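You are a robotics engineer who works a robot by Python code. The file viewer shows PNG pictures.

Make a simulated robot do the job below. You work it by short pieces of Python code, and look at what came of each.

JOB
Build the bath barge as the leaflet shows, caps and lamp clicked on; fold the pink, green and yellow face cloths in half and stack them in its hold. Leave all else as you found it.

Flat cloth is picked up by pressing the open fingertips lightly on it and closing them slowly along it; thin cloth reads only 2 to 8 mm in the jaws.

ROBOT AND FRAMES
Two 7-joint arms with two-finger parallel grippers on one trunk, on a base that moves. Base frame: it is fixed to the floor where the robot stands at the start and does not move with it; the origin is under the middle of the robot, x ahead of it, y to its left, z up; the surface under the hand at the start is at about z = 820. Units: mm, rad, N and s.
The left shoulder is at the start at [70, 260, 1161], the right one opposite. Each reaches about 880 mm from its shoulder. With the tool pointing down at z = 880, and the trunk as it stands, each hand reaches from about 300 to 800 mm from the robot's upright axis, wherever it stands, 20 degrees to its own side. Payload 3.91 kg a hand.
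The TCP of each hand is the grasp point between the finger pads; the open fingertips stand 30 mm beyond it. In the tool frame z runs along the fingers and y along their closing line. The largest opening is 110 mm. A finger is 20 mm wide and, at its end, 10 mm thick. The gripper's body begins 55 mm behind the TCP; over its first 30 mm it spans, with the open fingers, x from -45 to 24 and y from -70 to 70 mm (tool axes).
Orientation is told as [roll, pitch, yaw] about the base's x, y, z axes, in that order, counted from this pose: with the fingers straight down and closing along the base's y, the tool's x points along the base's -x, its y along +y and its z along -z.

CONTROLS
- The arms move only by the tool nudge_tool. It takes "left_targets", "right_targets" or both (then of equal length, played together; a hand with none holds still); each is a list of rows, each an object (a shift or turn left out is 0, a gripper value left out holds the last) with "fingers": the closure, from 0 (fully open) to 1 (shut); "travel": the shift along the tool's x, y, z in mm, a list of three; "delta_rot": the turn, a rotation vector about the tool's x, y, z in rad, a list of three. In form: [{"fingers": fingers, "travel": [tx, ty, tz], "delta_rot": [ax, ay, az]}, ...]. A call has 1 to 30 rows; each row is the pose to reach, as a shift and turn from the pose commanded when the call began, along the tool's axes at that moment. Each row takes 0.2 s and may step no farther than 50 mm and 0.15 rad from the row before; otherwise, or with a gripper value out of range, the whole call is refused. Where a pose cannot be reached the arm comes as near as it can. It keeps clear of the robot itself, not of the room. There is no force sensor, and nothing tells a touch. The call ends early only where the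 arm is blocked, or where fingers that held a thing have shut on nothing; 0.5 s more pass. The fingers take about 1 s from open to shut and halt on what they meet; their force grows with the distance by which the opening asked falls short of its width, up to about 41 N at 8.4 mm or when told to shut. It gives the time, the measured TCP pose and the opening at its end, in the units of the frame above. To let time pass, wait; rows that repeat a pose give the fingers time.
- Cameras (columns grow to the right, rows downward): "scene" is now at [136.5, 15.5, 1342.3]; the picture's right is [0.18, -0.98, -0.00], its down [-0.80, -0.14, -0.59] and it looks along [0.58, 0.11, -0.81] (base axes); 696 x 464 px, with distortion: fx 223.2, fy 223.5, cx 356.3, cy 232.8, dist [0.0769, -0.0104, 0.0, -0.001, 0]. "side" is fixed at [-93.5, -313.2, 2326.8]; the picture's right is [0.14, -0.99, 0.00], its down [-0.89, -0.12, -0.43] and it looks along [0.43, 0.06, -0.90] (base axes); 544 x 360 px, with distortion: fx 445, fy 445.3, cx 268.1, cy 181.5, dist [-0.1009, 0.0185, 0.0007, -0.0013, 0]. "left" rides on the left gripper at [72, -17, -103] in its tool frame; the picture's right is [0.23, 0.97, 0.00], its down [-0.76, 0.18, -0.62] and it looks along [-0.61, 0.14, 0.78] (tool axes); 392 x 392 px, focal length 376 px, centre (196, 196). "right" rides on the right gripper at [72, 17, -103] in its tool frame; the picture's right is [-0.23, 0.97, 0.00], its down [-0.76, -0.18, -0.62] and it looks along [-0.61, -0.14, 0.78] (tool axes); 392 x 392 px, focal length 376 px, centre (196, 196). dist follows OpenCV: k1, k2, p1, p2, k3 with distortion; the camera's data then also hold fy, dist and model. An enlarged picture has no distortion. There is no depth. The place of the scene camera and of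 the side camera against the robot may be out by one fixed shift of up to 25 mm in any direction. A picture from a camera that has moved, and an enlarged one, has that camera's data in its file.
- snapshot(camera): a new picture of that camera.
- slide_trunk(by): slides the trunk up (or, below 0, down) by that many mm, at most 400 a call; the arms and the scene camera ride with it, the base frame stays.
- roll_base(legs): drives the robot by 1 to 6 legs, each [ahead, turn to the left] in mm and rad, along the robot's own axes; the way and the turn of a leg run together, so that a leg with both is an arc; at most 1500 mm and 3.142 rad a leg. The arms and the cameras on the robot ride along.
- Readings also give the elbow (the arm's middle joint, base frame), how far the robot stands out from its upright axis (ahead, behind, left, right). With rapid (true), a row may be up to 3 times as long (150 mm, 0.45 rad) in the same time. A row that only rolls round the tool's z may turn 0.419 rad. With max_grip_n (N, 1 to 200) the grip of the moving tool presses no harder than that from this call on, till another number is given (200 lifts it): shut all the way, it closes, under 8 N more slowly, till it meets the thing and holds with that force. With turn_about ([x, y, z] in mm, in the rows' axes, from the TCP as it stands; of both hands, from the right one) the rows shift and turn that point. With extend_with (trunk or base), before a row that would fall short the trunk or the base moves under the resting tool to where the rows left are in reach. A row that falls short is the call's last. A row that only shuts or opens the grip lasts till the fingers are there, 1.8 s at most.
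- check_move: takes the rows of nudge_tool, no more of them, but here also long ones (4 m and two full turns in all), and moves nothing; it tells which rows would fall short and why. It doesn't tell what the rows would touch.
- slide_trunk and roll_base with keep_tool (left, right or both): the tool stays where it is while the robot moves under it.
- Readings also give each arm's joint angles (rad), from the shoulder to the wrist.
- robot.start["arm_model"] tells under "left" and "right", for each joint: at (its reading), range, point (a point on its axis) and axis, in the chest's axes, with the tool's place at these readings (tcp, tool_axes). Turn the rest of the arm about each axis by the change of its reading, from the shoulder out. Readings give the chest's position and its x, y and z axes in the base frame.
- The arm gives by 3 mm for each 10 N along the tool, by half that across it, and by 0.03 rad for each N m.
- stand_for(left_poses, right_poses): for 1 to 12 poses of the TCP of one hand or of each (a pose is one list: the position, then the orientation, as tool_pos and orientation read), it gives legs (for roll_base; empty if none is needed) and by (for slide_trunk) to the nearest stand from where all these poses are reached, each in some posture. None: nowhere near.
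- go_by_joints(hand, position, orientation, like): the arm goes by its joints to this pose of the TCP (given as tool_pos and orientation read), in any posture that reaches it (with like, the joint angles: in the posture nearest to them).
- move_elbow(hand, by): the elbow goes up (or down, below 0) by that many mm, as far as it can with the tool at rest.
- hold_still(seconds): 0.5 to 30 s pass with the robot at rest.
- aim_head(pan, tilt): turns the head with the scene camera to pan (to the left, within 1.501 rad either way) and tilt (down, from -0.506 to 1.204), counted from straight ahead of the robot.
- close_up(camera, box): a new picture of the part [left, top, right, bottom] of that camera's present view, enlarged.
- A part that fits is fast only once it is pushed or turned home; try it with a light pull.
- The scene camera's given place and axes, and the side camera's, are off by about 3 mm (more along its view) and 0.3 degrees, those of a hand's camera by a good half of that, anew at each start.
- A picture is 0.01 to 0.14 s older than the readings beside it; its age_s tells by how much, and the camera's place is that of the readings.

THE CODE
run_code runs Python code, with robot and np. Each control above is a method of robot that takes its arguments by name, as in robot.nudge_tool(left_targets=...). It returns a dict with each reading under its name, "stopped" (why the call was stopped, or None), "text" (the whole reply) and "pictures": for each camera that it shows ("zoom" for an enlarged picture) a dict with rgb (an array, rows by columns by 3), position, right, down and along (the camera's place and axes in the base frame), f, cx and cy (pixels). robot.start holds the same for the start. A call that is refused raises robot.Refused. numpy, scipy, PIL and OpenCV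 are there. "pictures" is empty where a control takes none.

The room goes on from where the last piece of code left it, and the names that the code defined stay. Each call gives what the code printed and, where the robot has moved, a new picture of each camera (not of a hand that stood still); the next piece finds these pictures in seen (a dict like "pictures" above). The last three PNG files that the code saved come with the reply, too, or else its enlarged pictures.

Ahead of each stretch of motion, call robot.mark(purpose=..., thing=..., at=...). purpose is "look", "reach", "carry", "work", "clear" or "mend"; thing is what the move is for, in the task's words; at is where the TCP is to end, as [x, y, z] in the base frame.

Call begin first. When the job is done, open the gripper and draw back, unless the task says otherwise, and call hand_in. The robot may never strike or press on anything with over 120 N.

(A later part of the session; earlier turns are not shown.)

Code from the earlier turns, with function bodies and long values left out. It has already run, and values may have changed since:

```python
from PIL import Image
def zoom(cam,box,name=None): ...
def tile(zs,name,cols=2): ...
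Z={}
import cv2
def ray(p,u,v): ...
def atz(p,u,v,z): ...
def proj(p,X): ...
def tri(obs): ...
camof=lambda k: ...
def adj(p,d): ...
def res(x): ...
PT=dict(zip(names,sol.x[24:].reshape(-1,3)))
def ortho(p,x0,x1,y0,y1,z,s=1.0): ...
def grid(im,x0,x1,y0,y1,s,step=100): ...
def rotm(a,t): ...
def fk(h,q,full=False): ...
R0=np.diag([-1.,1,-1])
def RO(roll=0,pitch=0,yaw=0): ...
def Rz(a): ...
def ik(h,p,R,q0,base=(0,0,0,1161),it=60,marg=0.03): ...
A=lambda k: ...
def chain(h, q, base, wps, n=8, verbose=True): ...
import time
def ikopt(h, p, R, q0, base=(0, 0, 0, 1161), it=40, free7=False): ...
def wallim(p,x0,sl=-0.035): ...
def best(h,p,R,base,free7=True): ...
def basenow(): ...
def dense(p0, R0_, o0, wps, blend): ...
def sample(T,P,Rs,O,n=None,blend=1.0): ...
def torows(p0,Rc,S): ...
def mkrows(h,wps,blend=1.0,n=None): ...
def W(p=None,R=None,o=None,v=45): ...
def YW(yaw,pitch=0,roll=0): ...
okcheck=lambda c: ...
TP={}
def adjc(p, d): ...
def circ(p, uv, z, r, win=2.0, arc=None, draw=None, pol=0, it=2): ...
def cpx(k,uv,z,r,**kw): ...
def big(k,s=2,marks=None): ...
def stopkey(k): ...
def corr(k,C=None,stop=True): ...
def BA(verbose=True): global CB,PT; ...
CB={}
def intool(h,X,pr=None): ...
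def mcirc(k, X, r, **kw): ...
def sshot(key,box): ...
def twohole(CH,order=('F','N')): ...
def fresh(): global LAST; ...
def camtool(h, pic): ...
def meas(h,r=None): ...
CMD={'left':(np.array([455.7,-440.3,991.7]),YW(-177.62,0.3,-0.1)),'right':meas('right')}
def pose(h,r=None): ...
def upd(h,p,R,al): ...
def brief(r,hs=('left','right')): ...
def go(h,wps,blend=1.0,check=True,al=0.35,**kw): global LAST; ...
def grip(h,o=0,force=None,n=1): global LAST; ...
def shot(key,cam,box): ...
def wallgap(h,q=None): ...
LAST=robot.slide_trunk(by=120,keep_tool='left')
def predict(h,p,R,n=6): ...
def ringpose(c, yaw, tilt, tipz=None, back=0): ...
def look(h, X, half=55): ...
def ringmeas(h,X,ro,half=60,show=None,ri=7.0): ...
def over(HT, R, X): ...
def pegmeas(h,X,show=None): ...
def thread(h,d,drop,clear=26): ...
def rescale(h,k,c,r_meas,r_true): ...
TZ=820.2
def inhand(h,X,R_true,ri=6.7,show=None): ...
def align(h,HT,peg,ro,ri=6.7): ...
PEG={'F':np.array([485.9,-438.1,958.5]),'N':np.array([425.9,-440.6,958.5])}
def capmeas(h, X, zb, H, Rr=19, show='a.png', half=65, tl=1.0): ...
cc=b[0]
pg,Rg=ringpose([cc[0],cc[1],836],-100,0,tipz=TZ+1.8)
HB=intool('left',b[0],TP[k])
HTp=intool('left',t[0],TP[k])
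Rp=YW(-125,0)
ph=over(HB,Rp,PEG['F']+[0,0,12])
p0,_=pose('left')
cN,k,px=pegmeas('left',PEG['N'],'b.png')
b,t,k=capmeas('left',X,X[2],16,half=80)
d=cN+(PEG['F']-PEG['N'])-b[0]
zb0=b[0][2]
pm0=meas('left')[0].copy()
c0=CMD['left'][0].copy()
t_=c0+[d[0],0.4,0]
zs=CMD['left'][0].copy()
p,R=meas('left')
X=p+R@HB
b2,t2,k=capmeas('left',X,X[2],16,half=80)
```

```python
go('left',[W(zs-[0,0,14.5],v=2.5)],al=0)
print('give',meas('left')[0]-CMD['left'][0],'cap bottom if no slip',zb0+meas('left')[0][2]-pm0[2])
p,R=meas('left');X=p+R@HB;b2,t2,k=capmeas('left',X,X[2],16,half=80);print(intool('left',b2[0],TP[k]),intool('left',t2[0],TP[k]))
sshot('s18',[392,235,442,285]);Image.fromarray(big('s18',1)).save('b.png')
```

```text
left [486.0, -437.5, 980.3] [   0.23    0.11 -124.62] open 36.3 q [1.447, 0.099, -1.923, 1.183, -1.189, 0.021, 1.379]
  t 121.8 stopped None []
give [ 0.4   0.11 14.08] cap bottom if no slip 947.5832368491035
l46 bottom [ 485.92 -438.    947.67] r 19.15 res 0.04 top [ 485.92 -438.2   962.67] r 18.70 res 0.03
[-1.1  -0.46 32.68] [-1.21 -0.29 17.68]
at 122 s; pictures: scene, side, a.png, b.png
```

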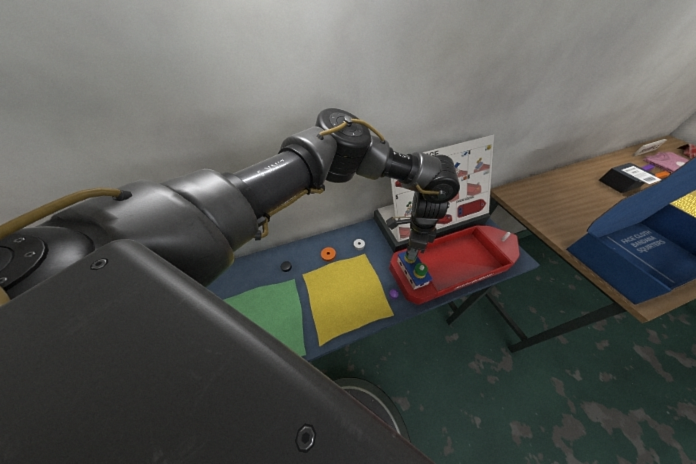

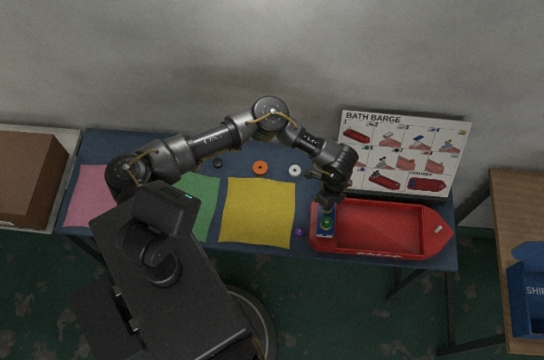

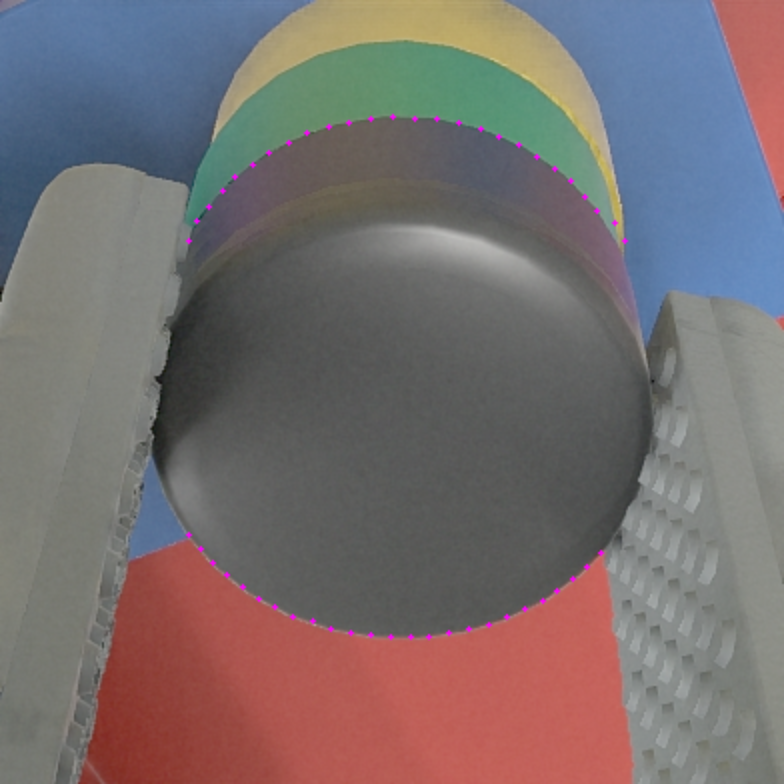

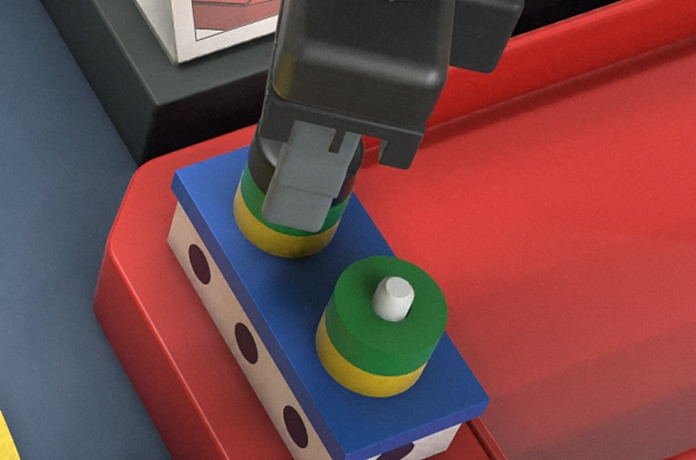

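```python
robot.mark(purpose='work',thing='black cap (light pull)',at=[486,-438,983])
zn=meas('left')[0][2]+0.6
p0=CMD['left'][0]
go('left',[W([p0[0],p0[1],zn-1],v=6),W([p0[0],p0[1],zn+2.5],v=2)],al=0)
print('give',meas('left')[0]-CMD['left'][0],'cap bottom if no slip',zb0+meas('left')[0][2]-pm0[2])
p,R=meas('left');X=p+R@HB;b2,t2,k=capmeas('left',X,X[2],16,half=80);print(intool('left',b2[0],TP[k]),intool('left',t2[0],TP[k]))
sshot('s18',[392,235,442,285]);Image.fromarray(big('s18',1)).save('b.png')
```

```text
left [486.1, -438.1, 981.0] [  -0.11    0.17 -124.68] open 36.1 q [1.45, 0.105, -1.916, 1.203, -1.199, 0.016, 1.391]
  t 123.3 stopped None []
give [ 0.5  -0.49 -2.4 ] cap bottom if no slip 948.2832368491033
l47 bottom [ 485.75 -438.87  948.37] r 19.35 res 0.04 top [ 485.81 -438.99  963.37] r 18.80 res 0.02
[-1.48 -0.36 32.71] [-1.46 -0.26 17.71]
at 123 s; pictures: scene, right, side, a.png, b.png
```

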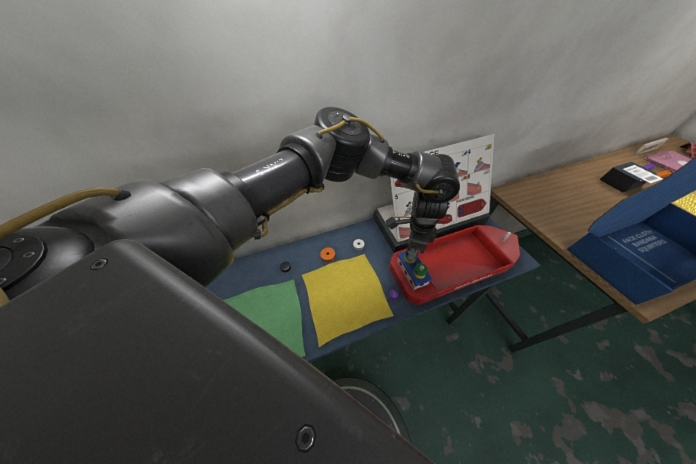

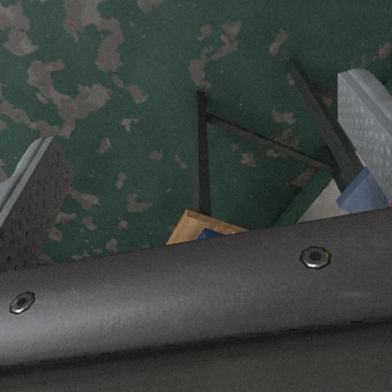

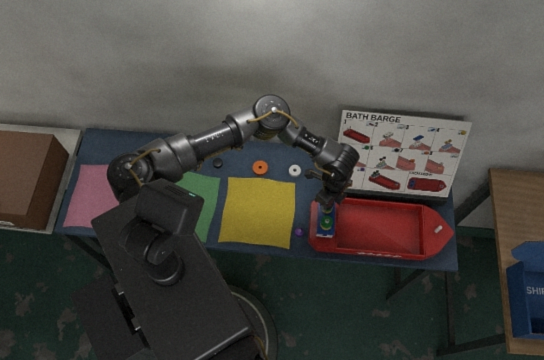

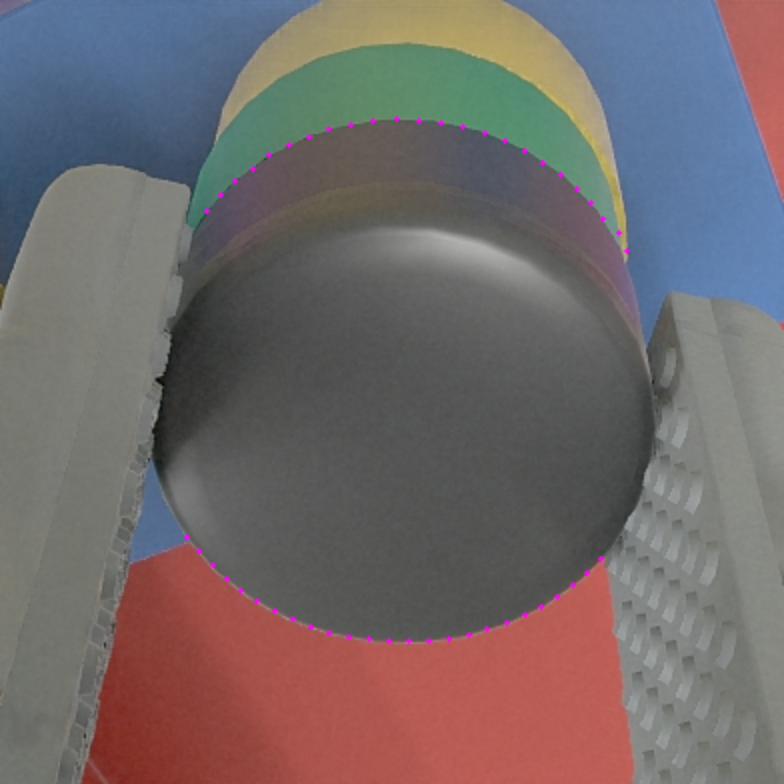

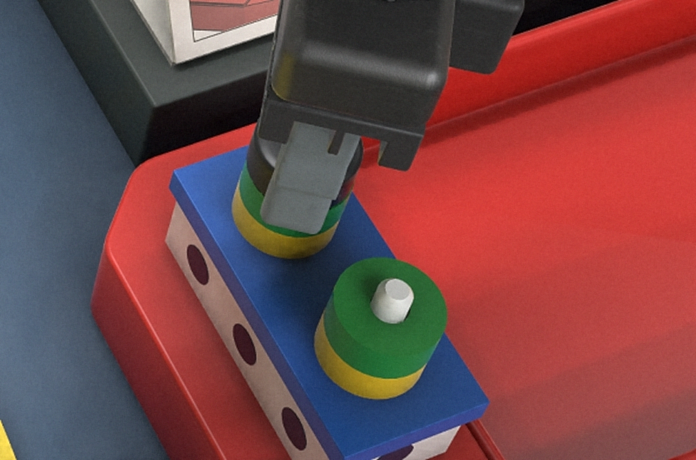

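```python
k1=PT['k1']+[-1,1,0]
pg,Rg=ringpose(k1,-100,0);ph,_=ringpose(k1,-100,0,back=45)
p0,R_=pose('left')
robot.mark(purpose='clear',thing='black cap',at=list(p0+[0,0,40]))
grip('left',52)
robot.mark(purpose='reach',thing='second black cap',at=list(pg))
go('left',[W(p0+[0,0,36],v=25),W([520,-350,1012],YW(-120),56,v=48),W(ph+[-15,-30,30],YW(-102),v=48),W(ph,Rg,v=28)],blend=1.5)
print(wallgap('left'))
b,t,k=capmeas('left',k1,TZ,16)
cc=b[0];assert np.linalg.norm(cc[:2]-k1[:2])<4 and abs(b[1]-19)<0.5
pg,Rg=ringpose([cc[0],cc[1],836],-100,0,tipz=TZ+1.5)
go('left',[W(pg-Rg[:,2]*15,Rg,v=18),W(pg,v=9)])
grip('left',0,200)
assert 30<LAST['left_opening']<39
b,t,k=capmeas('left',cc,TZ,16,half=80)
HB=intool('left',b[0],TP[k]);HTp=intool('left',t[0],TP[k]);print(HB,HTp)
Rp=YW(-130,0)
ph=over(HB,Rp,PEG['N']+[0,0,12])
robot.mark(purpose='carry',thing='second black cap',at=list(over(HB,Rp,[*PEG['N'][:2],947.4])))
p0,_=pose('left')
go('left',[W(p0+[-3,-2,40],v=22),W(ph+[40,85,14],YW(-127),v=48),W(ph+[0,0,8],Rp,v=28),W(ph,v=12)],blend=1.5)
p,R=meas('left');X=p+R@HB;b,t,k=capmeas('left',X,X[2],16,half=80);print(intool('left',b[0],TP[k]),intool('left',t[0],TP[k]))
bF,tF,kF=capmeas('left',PEG['F'],915.4,48,half=75,show='b.png')
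```

```text
left [485.4, -437.4, 982.1] [  -0.11    0.29 -124.68] open 52.3 q [1.452, 0.106, -1.915, 1.206, -1.201, 0.014, 1.393]
  t 124.7 stopped None []
left [648.5, -22.3, 897.2] [ -0.11   0.   -99.92] open 56.3 q [1.23, 1.189, -2.018, 1.799, -0.843, -0.279, 1.236]
  t 128.3 stopped None []
{'j5': 31, 'j6': 56, 'body': 51, 'cam': 91, 'elbow': 42}
l48 bottom [647.69 -22.66 820.2 ] r 18.86 res 0.04 top [647.67 -22.91 835.2 ] r 18.49 res 0.03
left [647.6, -23.1, 851.7] [ -0.11   0.   -99.81] open 56.3 q [1.141, 1.11, -2.058, 1.679, -0.71, -0.267, 1.199]
  t 129.6 stopped None []
left [647.7, -23.2, 851.7] [ -0.11   0.   -99.81] open 36.3 q [1.141, 1.108, -2.058, 1.677, -0.71, -0.267, 1.199]
  t 130.3 stopped None []
l49 bottom [647.71 -22.52 820.2 ] r 18.84 res 0.03 top [647.75 -23.   835.2 ] r 18.33 res 0.03
[ 0.34 -0.57 31.39] [-0.12 -0.45 16.39]
left [425.5, -441.6, 1000.6] [   0.23    0.   -130.  ] open 36.3 q [1.492, 0.042, -1.895, 1.347, -1.234, -0.009, 1.492]
  t 134.0 stopped None []
l50 bottom [ 426.15 -441.24  969.2 ] r 18.88 res 0.02 top [ 426.01 -441.56  984.2 ] r 18.45 res 0.05
[ 0.21 -0.56 31.55] [-0.1  -0.38 16.55]
l51 bottom [ 487.03 -438.81  915.4 ] r 19.95 res 0.03 top [ 487.08 -438.75  962.4 ] r 18.87 res 0.02
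at 134 s; pictures: scene, left, side, a.png, b.png
```

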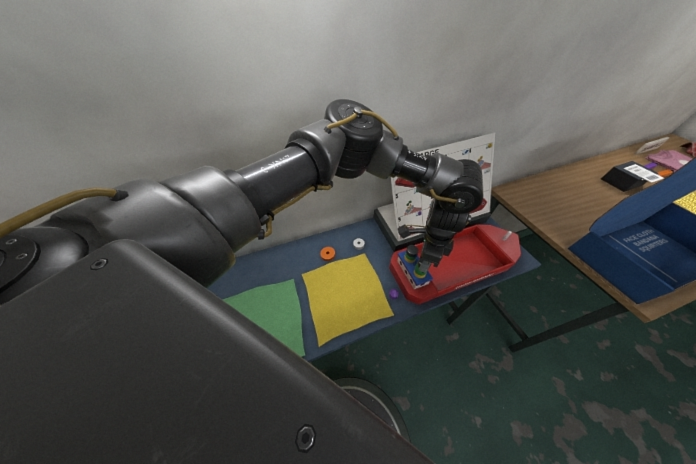

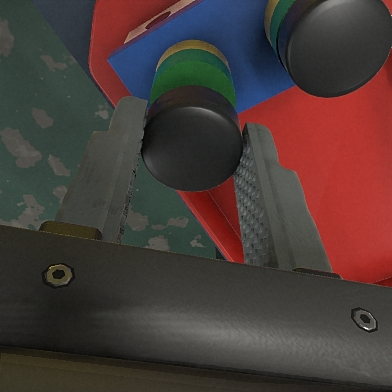

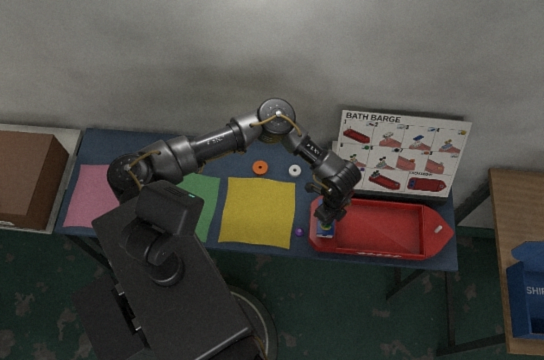

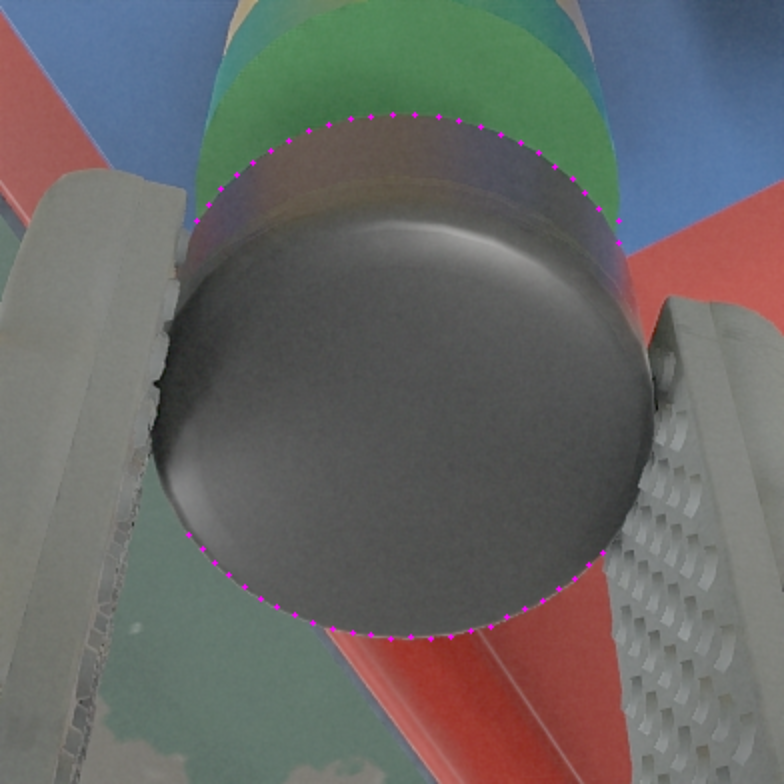

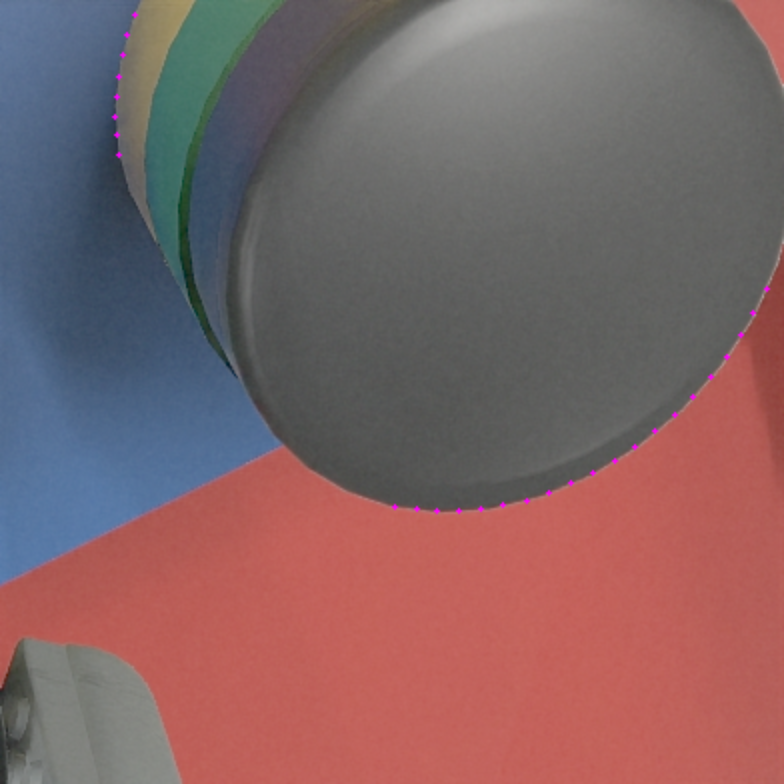

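```python
k=look('left',[425.9,-440.6,945],70);pk=corr(k,stop=False);dr=np.clip((Z[k]['rgb']/255.)**0.6*255,0,255).astype(np.uint8)
a=np.degrees(np.arctan2(*(pk['position'][:2]-PEG['N'][:2])[::-1]))
for z in(947.4,931.5,915.5):
    c=circ(pk,proj(pk,[425.9,-440.6,z]),z,19,win=1.8,arc=(a-75,a+76),it=3,draw=dr);print(z,c[0],c[1],c[3])
p38=corr('l38',stop=False);print('yellow N before',circ(p38,proj(p38,[425.9,-440.6,931.5]),931.5,19,win=1.8,arc=(a-110,a+110),it=3)[:2])
Image.fromarray(cv2.resize(dr,None,fx=2,fy=2)).save('a.png')
old=Z['s18'];sshot('s19',[392,235,442,285])
g0=cv2.cvtColor(old['rgb'],cv2.COLOR_RGB2GRAY).astype(np.float32);g1=cv2.cvtColor(Z['s19']['rgb'],cv2.COLOR_RGB2GRAY).astype(np.float32)
for (x0,y0,x1,y1) in((80,150,240,380),(90,40,230,170)):
    m=cv2.matchTemplate(g1[y0-12:y1+12,x0-12:x1+12],g0[y0:y1,x0:x1],cv2.TM_CCOEFF_NORMED);print(np.array(np.unravel_index(m.argmax(),m.shape))-12,m.max())
Image.fromarray(big('s19',1)).save('b.png')
```

```text
947.4 [ 426.93 -440.41  947.4 ] 19.012485459890037 0.03718400512512687
931.5 [ 426.95 -440.38  931.5 ] 19.01886112368117 0.027199137851376065
915.5 [ 426.63 -441.18  915.5 ] 19.020845821194264 0.02872080393293075
yellow N before (array([ 426.66, -440.93,  931.5 ]), np.float64(19.006949430857986))
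[-5  2] 0.9365733
[-7  3] 0.9931634
at 134 s; pictures: a.png, b.png
```

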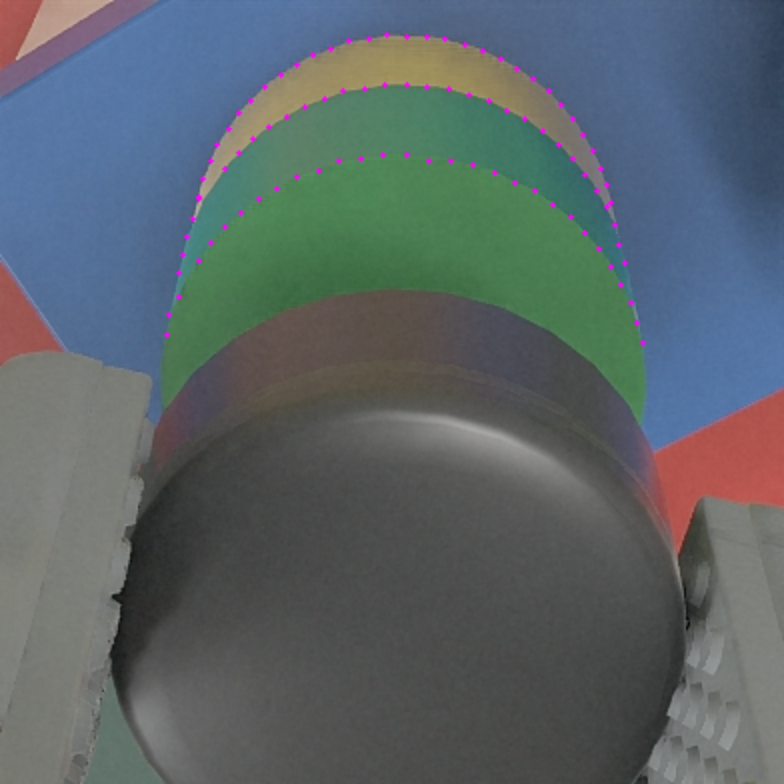

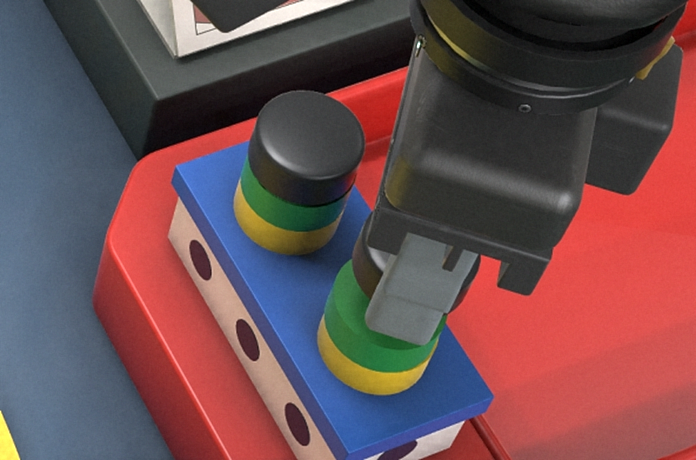

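```python
zb0=b[0][2];pm0=meas('left')[0].copy();c0=CMD['left'][0].copy();print(pm0-c0)
t_=c0+[0.3,0.5,0]
go('left',[W(t_-[0,0,6],v=4),W(t_-[0,0,zb0-947.4],v=4)],al=0)
zb=zb0+meas('left')[0][2]-pm0[2];print('give',meas('left')[0]-CMD['left'][0],'cap bottom',zb)
assert zb<951
robot.mark(purpose='work',thing='second black cap (press till it clicks)',at=[426,-441,979])
zs=CMD['left'][0].copy()
go('left',[W(zs-[0,0,14.5],v=3)],al=0)
zb=zb0+meas('left')[0][2]-pm0[2];print('give',meas('left')[0]-CMD['left'][0],'cap bottom',zb)
p,R=meas('left');X=p+R@HB;b2,t2,k=capmeas('left',X,X[2],16,half=80);print(intool('left',b2[0],TP[k]),intool('left',t2[0],TP[k]))
sshot('s18',[392,235,442,285]);Image.fromarray(big('s18',1)).save('b.png')
```

```text
[-0.41 -0.24 -0.84]
left [425.8, -440.9, 981.4] [   0.29    0.11 -130.  ] open 36.3 q [1.457, 0.035, -1.913, 1.311, -1.21, -0.028, 1.468]
  t 135.7 stopped None []
give [-0.41 -0.04  1.76] cap bottom 950.0037548166227
left [425.9, -440.6, 978.7] [   0.57    0.   -130.  ] open 36.5 q [1.45, 0.031, -1.915, 1.297, -1.204, -0.033, 1.456]
  t 137.3 stopped None []
give [-0.31  0.26 13.56] cap bottom 947.3037548166229
l53 bottom [ 426.59 -439.94  947.3 ] r 18.66 res 0.07 top [ 425.98 -441.36  962.3 ] r 18.56 res 0.08
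[ 0.45 -0.78 31.54] [-1.01 -0.16 16.54]
at 137 s; pictures: scene, left, side, a.png, b.png
```

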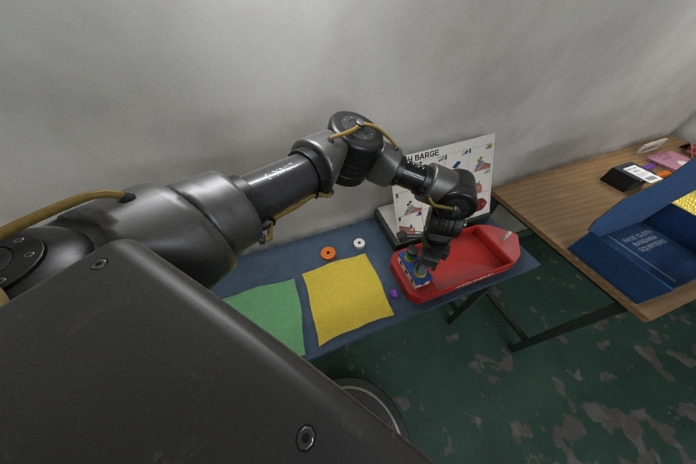

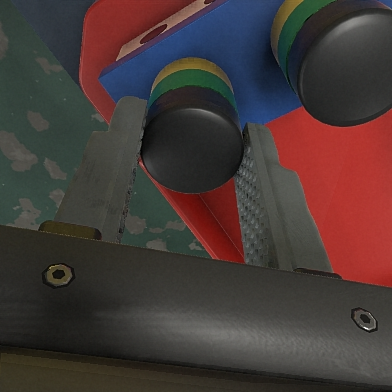

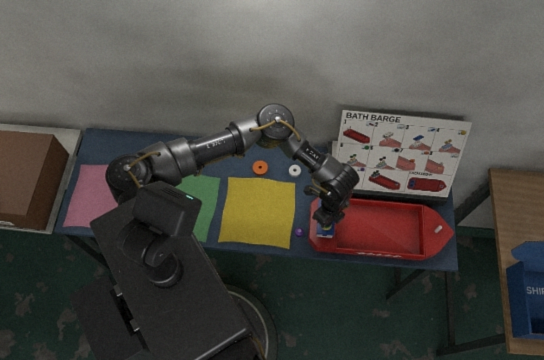

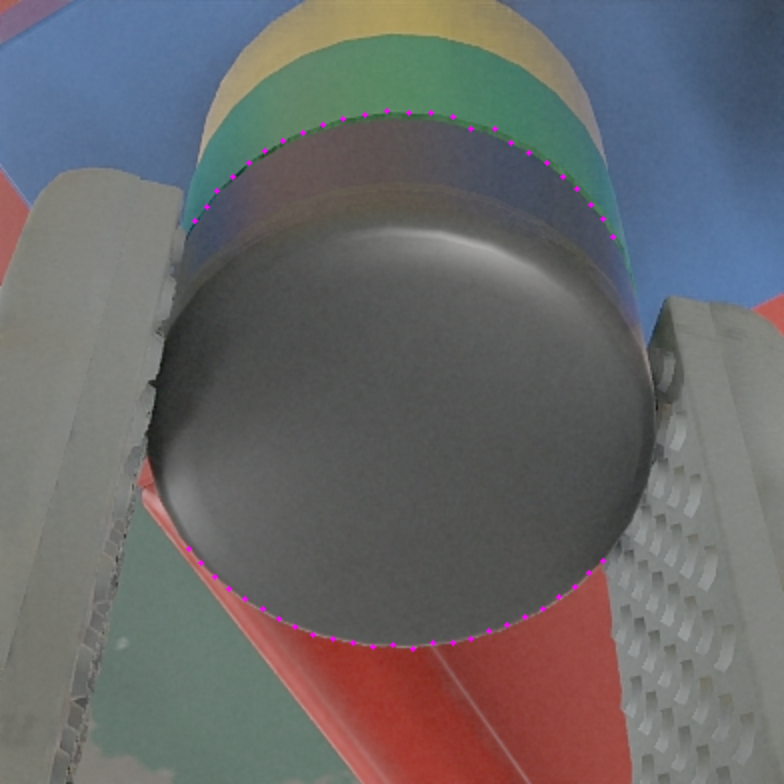

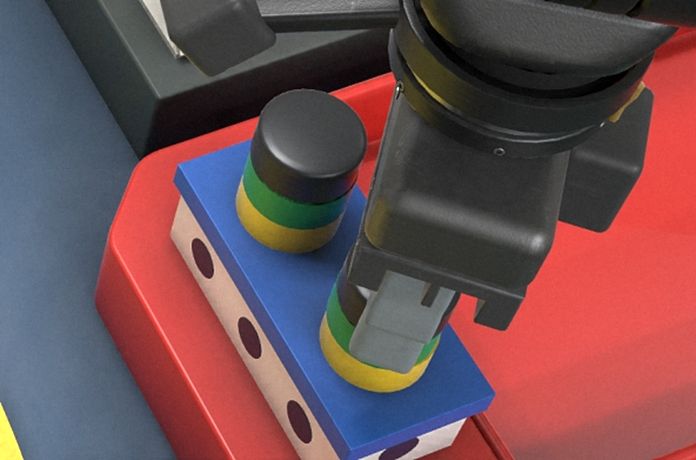

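```python
robot.mark(purpose='work',thing='second black cap (light pull)',at=[426,-441,982])
zn=meas('left')[0][2]+0.8
p0=CMD['left'][0]
go('left',[W([p0[0],p0[1],zn-1],v=6),W([p0[0],p0[1],zn+2.7],v=2)],al=0)
print('give',meas('left')[0]-CMD['left'][0],'cap bottom if no slip',zb0+meas('left')[0][2]-pm0[2])
p,R=meas('left');X=p+R@HB;b2,t2,k=capmeas('left',X,X[2],16,half=80);print(intool('left',b2[0],TP[k]),intool('left',t2[0],TP[k]))
sshot('s18',[392,235,442,285]);Image.fromarray(big('s18',1)).save('b.png')
```

```text
left [425.4, -441.4, 980.0] [   0.29    0.   -130.  ] open 36.3 q [1.454, 0.037, -1.906, 1.312, -1.213, -0.033, 1.466]
  t 138.8 stopped None []
give [-0.81 -0.54 -2.2 ] cap bottom if no slip 948.6037548166229
l54 bottom [ 426.05 -440.6   948.6 ] r 18.71 res 0.07 top [ 425.4  -442.04  963.6 ] r 18.51 res 0.07
[ 0.47 -0.76 31.34] [-1.03 -0.25 16.34]
at 139 s; pictures: scene, right, side, a.png, b.png
```

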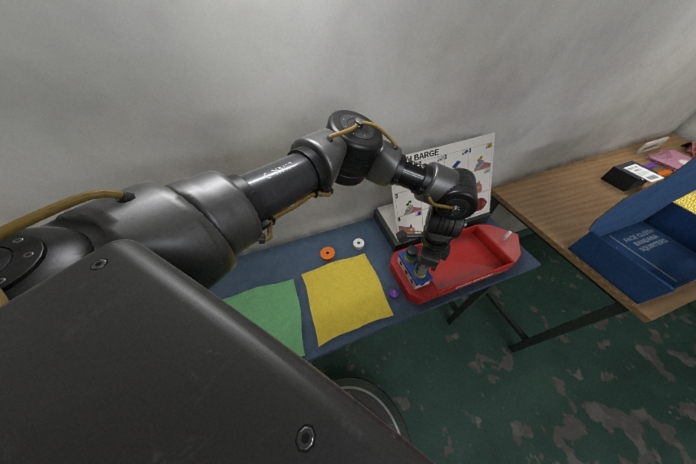

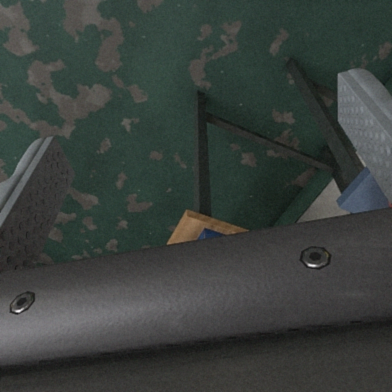

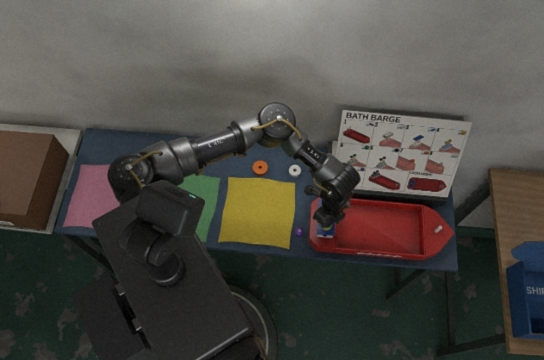

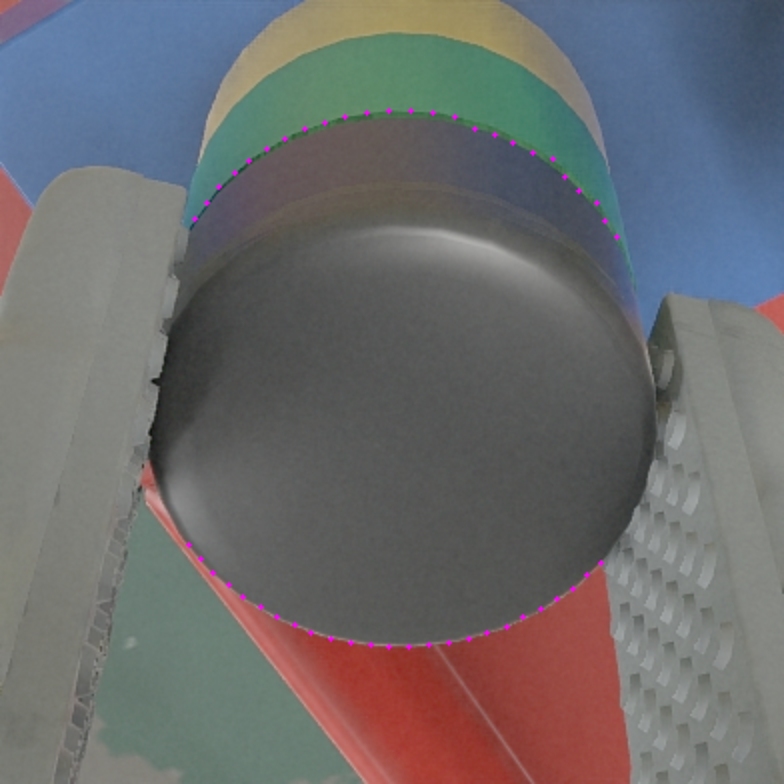

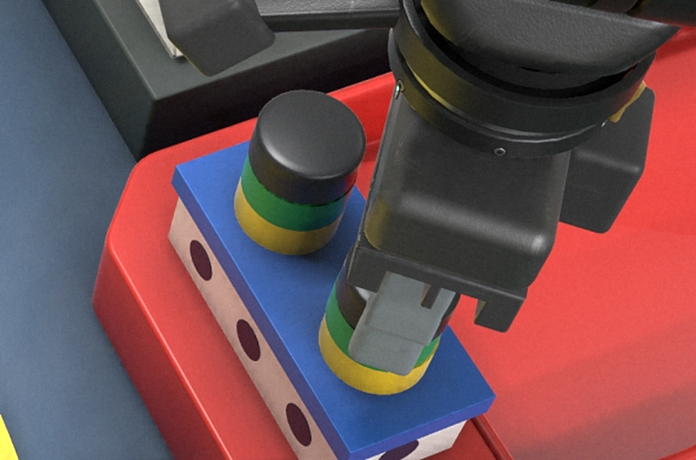

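```python
S00=adjc(robot.start['pictures']['scene'],CB['scene']);S00['position']=S00['position']+CB['shift']
print('feet',atz(S00,280,332,0),atz(S00,262,329,0),atz(S00,544,373,0))
p13=corr('s13');p6=corr('s6');pd5=corr('d5');p11=corr('s11');p9=corr('s9');p5=corr('s5')
print('hold bow far top',tri([(p13,229,118),(p6,266,163),(pd5,277,80)]),'bow near top',tri([(p13,438,316),(p6,479,197),(pd5,291,305)]))
print('hold bow far floor',tri([(p13,204,167),(p6,278,211),(p11,637,107)]),'near floor',tri([(p13,375,336),(p6,452,241)]))
print('hold stern far top',tri([(p9,400,114),(p5,349,137)]),'near top',tri([(p5,612,192),(p11,478,379)]))
CL={'pink':(460,370),'green':(470,83),'yellow':(482,-205)}
def m2(base,pl,pr):
    return min(best('left',pl,R0,base)[0],best('right',pr,R0,base)[0])
t=time.time()
for dd in (0,50,100):
    bx,by=50.5+dd*0.642,-60.8-dd*0.767;zc=1382
    print('stand',bx,by)
    c=CL['pink']
    print('  pink along x',[(hd,round(m2((bx,by,hd,zc),[c[0]-65,c[1],852],[c[0]+95,c[1],852]),2)) for hd in(0.6,0.8,1.0)])
    print('  pink along y',[(hd,round(m2((bx,by,hd,zc),[c[0],c[1]+65,852],[c[0],c[1]-95,852]),2)) for hd in(0.6,0.8,1.0)])
    for nm,x,z in(('start',335,960),('end',515,865)):
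        print('  hold',nm,[(hd,round(m2((bx,by,hd,zc),[x,-575,z],[x,-735,z]),2)) for hd in(-0.7,-0.85,-1.0,-1.15)])
print(time.time()-t)
```

```text
feet [347.57 465.37   0.  ] [347.03 567.83   0.  ] [ 411.27 -878.88    0.  ]
hold bow far top (array([ 556.6 , -780.51,  869.9 ]), [2.89, 1.59, 1.76]) bow near top (array([ 379.65, -788.83,  868.26]), [3.24, 2.11, 1.41])
hold bow far floor (array([ 555.06, -783.22,  824.35]), [0.48, 2.01, 2.17]) near floor (array([ 383.64, -748.15,  857.31]), [4.9, 4.9])
hold stern far top (array([ 573.5 , -510.81,  833.55]), [1.34, 1.34]) near top (array([ 363.83, -486.86,  870.87]), [0.47, 0.47])
stand 50.5 -60.8
  pink along x [(0.6, -1), (0.8, -1), (1.0, np.float64(0.08))]
  pink along y [(0.6, np.float64(0.13)), (0.8, -1), (1.0, -1)]
  hold start [(-0.7, -1), (-0.85, -1), (-1.0, -1), (-1.15, -1)]
  hold end [(-0.7, -1), (-0.85, -1), (-1.0, -1), (-1.15, -1)]
stand 82.6 -99.15
  pink along x [(0.6, -1), (0.8, -1), (1.0, np.float64(0.17))]
  pink along y [(0.6, np.float64(0.02)), (0.8, np.float64(0.21)), (1.0, -1)]
  hold start [(-0.7, -1), (-0.85, -1), (-1.0, np.float64(0.18)), (-1.15, -1)]
  hold end [(-0.7, -1), (-0.85, -1), (-1.0, -1), (-1.15, -1)]
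stand 114.7 -137.5
  pink along x [(0.6, -1), (0.8, -1), (1.0, -1)]
  pink along y [(0.6, -1), (0.8, np.float64(0.14)), (1.0, -1)]
  hold start [(-0.7, -1), (-0.85, -1), (-1.0, np.float64(0.2)), (-1.15, np.float64(0.22))]
  hold end [(-0.7, -1), (-0.85, -1), (-1.0, -1), (-1.15, -1)]
2.254551887512207
at 139 s; pictures: none, as the robot has not moved
```

```python
for zc in(1290,1340,1382):
    print('trunk',zc)
    for hd in(-0.2,-0.05,0.1):
        print('  bow',hd,np.array([best('right',p,R0,(50.5,-60.8,hd,zc))[0] for p in ([468,-829,975],[468,-829,902],[648,-186,852],[654,-316,852],[416,-358,852],[416,-358,1020])]))
    c=CL['pink'];print('  pink',[(hd,round(m2((50.5,-60.8,hd,zc),[c[0],c[1]+68,850],[c[0],c[1]-92,850]),2)) for hd in(0.6,0.7,0.8)])
    c=CL['green'];print('  green',[(hd,round(m2((50.5,-60.8,hd,zc),[c[0],c[1]+68,850],[c[0],c[1]-92,850]),2),round(m2((50.5,-60.8,hd,zc),[c[0],c[1]+68,1030],[c[0],c[1]-92,1030]),2)) for hd in(0.2,0.3,0.4)])
    for H in((50,-340),(40,-400)):
        print('  hold',H,[(hd,round(m2((*H,hd,zc),[335,-575,960],[335,-735,960]),2),round(m2((*H,hd,zc),[515,-575,865],[515,-735,865]),2)) for hd in(-0.5,-0.65,-0.8)])
```

```text
trunk 1290
  bow -0.2 [0.29 0.36 0.17 0.37 0.42 0.28]
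  bow -0.05 [0.25 0.32 0.4  0.44 0.42 0.13]
  bow 0.1 [ 0.21  0.43  0.45  0.45  0.32 -1.  ]
  pink [(0.6, np.float64(0.17)), (0.7, np.float64(0.31)), (0.8, np.float64(0.23))]
  green [(0.2, np.float64(0.39), np.float64(0.42)), (0.3, np.float64(0.43), np.float64(0.43)), (0.4, np.float64(0.39), np.float64(0.33))]
  hold (50, -340) [(-0.5, np.float64(0.14), np.float64(0.34)), (-0.65, np.float64(0.27), np.float64(0.22)), (-0.8, np.float64(0.39), np.float64(0.04))]
  hold (40, -400) [(-0.5, np.float64(0.25), np.float64(0.39)), (-0.65, np.float64(0.35), np.float64(0.13)), (-0.8, np.float64(0.21), -1)]
trunk 1340
  bow -0.2 [0.34 0.34 0.15 0.36 0.44 0.33]
  bow -0.05 [0.34 0.34 0.35 0.46 0.45 0.19]
  bow 0.1 [0.36 0.45 0.46 0.47 0.45 0.06]
  pink [(0.6, np.float64(0.14)), (0.7, np.float64(0.28)), (0.8, np.float64(0.19))]
  green [(0.2, np.float64(0.4), np.float64(0.4)), (0.3, np.float64(0.44), np.float64(0.45)), (0.4, np.float64(0.38), np.float64(0.38))]
  hold (50, -340) [(-0.5, np.float64(0.14), np.float64(0.32)), (-0.65, np.float64(0.26), np.float64(0.22)), (-0.8, np.float64(0.38), -1)]
  hold (40, -400) [(-0.5, np.float64(0.24), np.float64(0.35)), (-0.65, np.float64(0.36), np.float64(0.14)), (-0.8, np.float64(0.3), -1)]
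trunk 1382
  bow -0.2 [ 0.37 -1.    0.08  0.31  0.46  0.4 ]
  bow -0.05 [0.3  0.36 0.33 0.46 0.47 0.26]
  bow 0.1 [0.43 0.36 0.47 0.48 0.48 0.14]
  pink [(0.6, np.float64(0.12)), (0.7, np.float64(0.24)), (0.8, -1)]
  green [(0.2, np.float64(0.39), np.float64(0.4)), (0.3, np.float64(0.46), np.float64(0.44)), (0.4, np.float64(0.37), np.float64(0.4))]
  hold (50, -340) [(-0.5, np.float64(0.14), np.float64(0.32)), (-0.65, np.float64(0.27), np.float64(0.2)), (-0.8, np.float64(0.38), -1)]
  hold (40, -400) [(-0.5, np.float64(0.25), np.float64(0.32)), (-0.65, np.float64(0.36), np.float64(0.13)), (-0.8, np.float64(0.37), -1)]
at 139 s; pictures: none, as the robot has not moved
```

```python
p0,R_=pose('left')
robot.mark(purpose='clear',thing='second black cap',at=[580,-225,1060])
grip('left',56)
go('left',[W(p0+[0,0,45],v=25),W([580,-225,1060],YW(-135),70)],blend=1.5)
sshot('s20',[388,235,446,293]);Z['dx']=zoom('side',[300,190,360,235]);tile([big('s20',1),big('dx',1)],'a.png')
robot.mark(purpose='reach',thing='orange ring (stand for the bow parts)',at=[648,-186,852])
LAST=robot.roll_base(legs=[[0,0.825]]);print(LAST['stopped'])
LAST=robot.slide_trunk(by=-45)
LAST=robot.aim_head(pan=-0.3,tilt=0.9);print(LAST['text'])
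```

```text
left [425.7, -440.8, 981.1] [   0.29    0.   -130.  ] open 56.3 q [1.454, 0.038, -1.906, 1.312, -1.215, -0.033, 1.466]
  t 140.1 stopped None []
left [579.8, -225.3, 1059.5] [   0.11    0.4  -134.87] open 69.3 q [1.679, 0.74, -1.995, 1.974, -1.222, -0.063, 1.297]
  t 142.6 stopped None []
None
time: 148.7
left_tool_pos: [527.7, 221.1, 1014.9]
left_orientation: [0.002, 0.005, -1.518]
left_opening: 69.3
left_joint angles: [1.681, 0.74, -1.991, 1.976, -1.225, -0.061, 1.299]
left_elbow: [437.0, 419.0, 1364.0]
right_tool_pos: [410.4, -581.4, 1250.1]
right_orientation: [0.002, 0.002, -0.037]
right_opening: 110.0
right_joint angles: [-0.213, 2.159, 0.253, 2.03, -1.292, 0.51, 2.241]
right_elbow: [174.0, -636.0, 1549.0]
trunk travel left (down, up): [-855.0, 85.0]
robot x, y, heading: [48.1, -60.3, -0.038]
stands out: [520.0, 280.0, 570.0, 650.0]
chest position: [50.9, -60.8, 1343.6]
chest axes: [[0.9993, -0.0381, -0.0002], [0.0381, 0.9993, 0.0001], [0.0002, -0.0001, 1.0]]
head pan, tilt: [-0.297, 0.899]
at 149 s; pictures: scene, right, left, side, a.png
```

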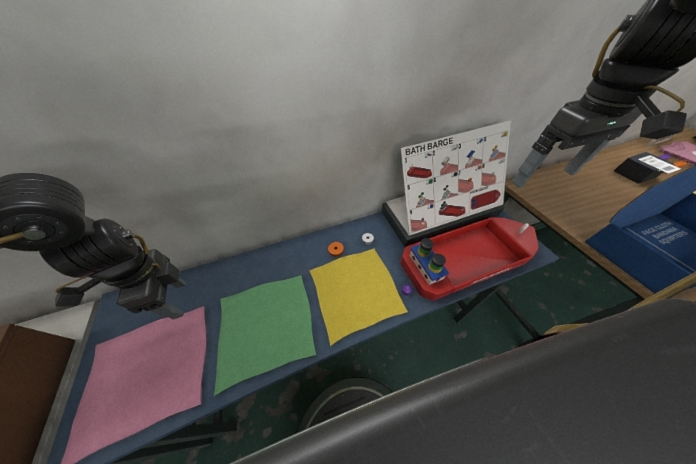

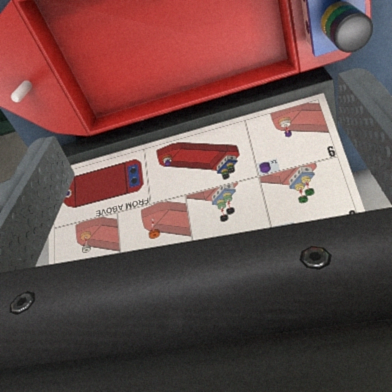

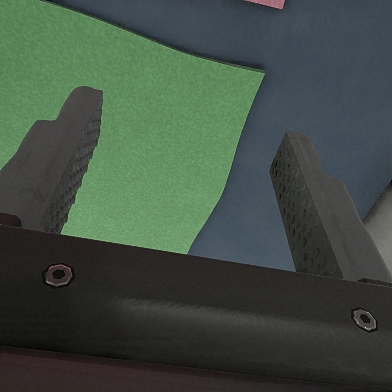

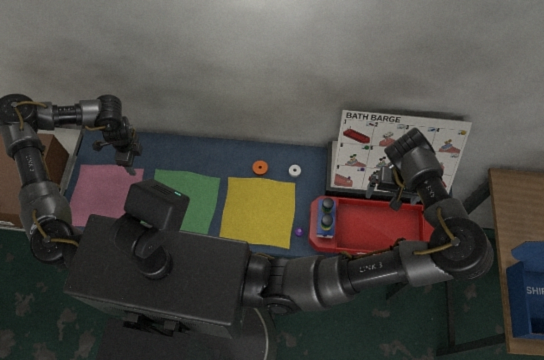

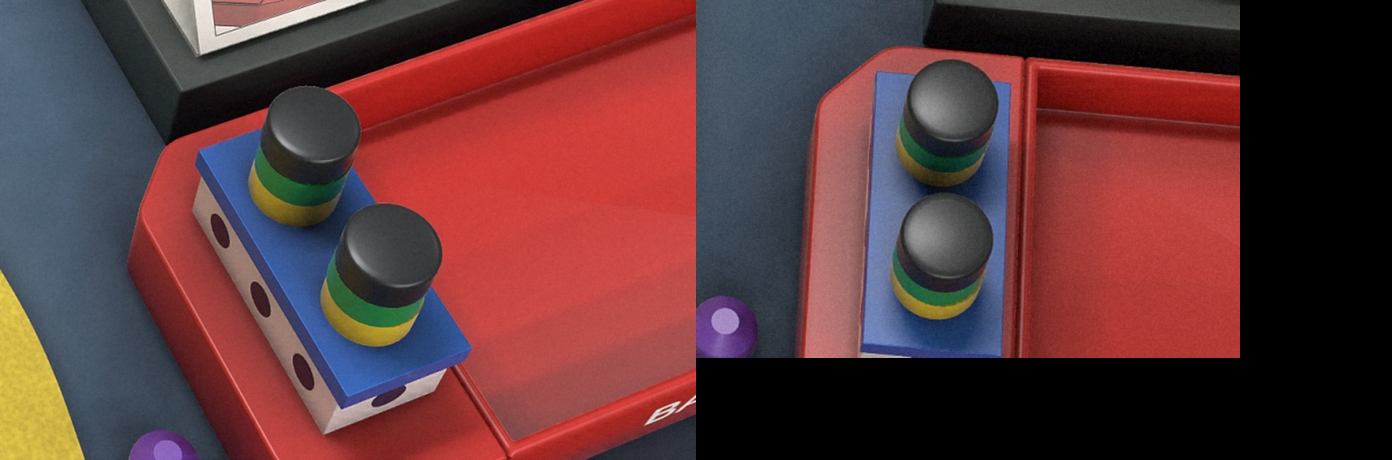

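```python
CMD['left']=meas('left');CMD['right']=meas('right')
a1=zoom('right',[145,100,335,230]);a2=zoom('right',[45,140,175,270])
shot('r10','right',[0,60,66,126])
pk=corr('r10',stop=False);print(proj(pk,PT['pegB']))
sshot('s21',[490,200,560,270]);Z['d8']=zoom('side',[400,200,470,255])
print(proj(corr('s21'),PT['pegB']),proj(corr('d8'),PT['pegB']))
tile([cv2.resize(a1['rgb'][::-1,::-1],None,fx=2,fy=2),cv2.resize(a2['rgb'][::-1,::-1],None,fx=2,fy=2)],'a.png')
tile([big('r10',1),big('s21',1),big('d8',1)],'b.png')
```

```text
[ 80.02 224.65]
[367.25 162.09] [304.01 175.29]
at 149 s; pictures: a.png, b.png
```

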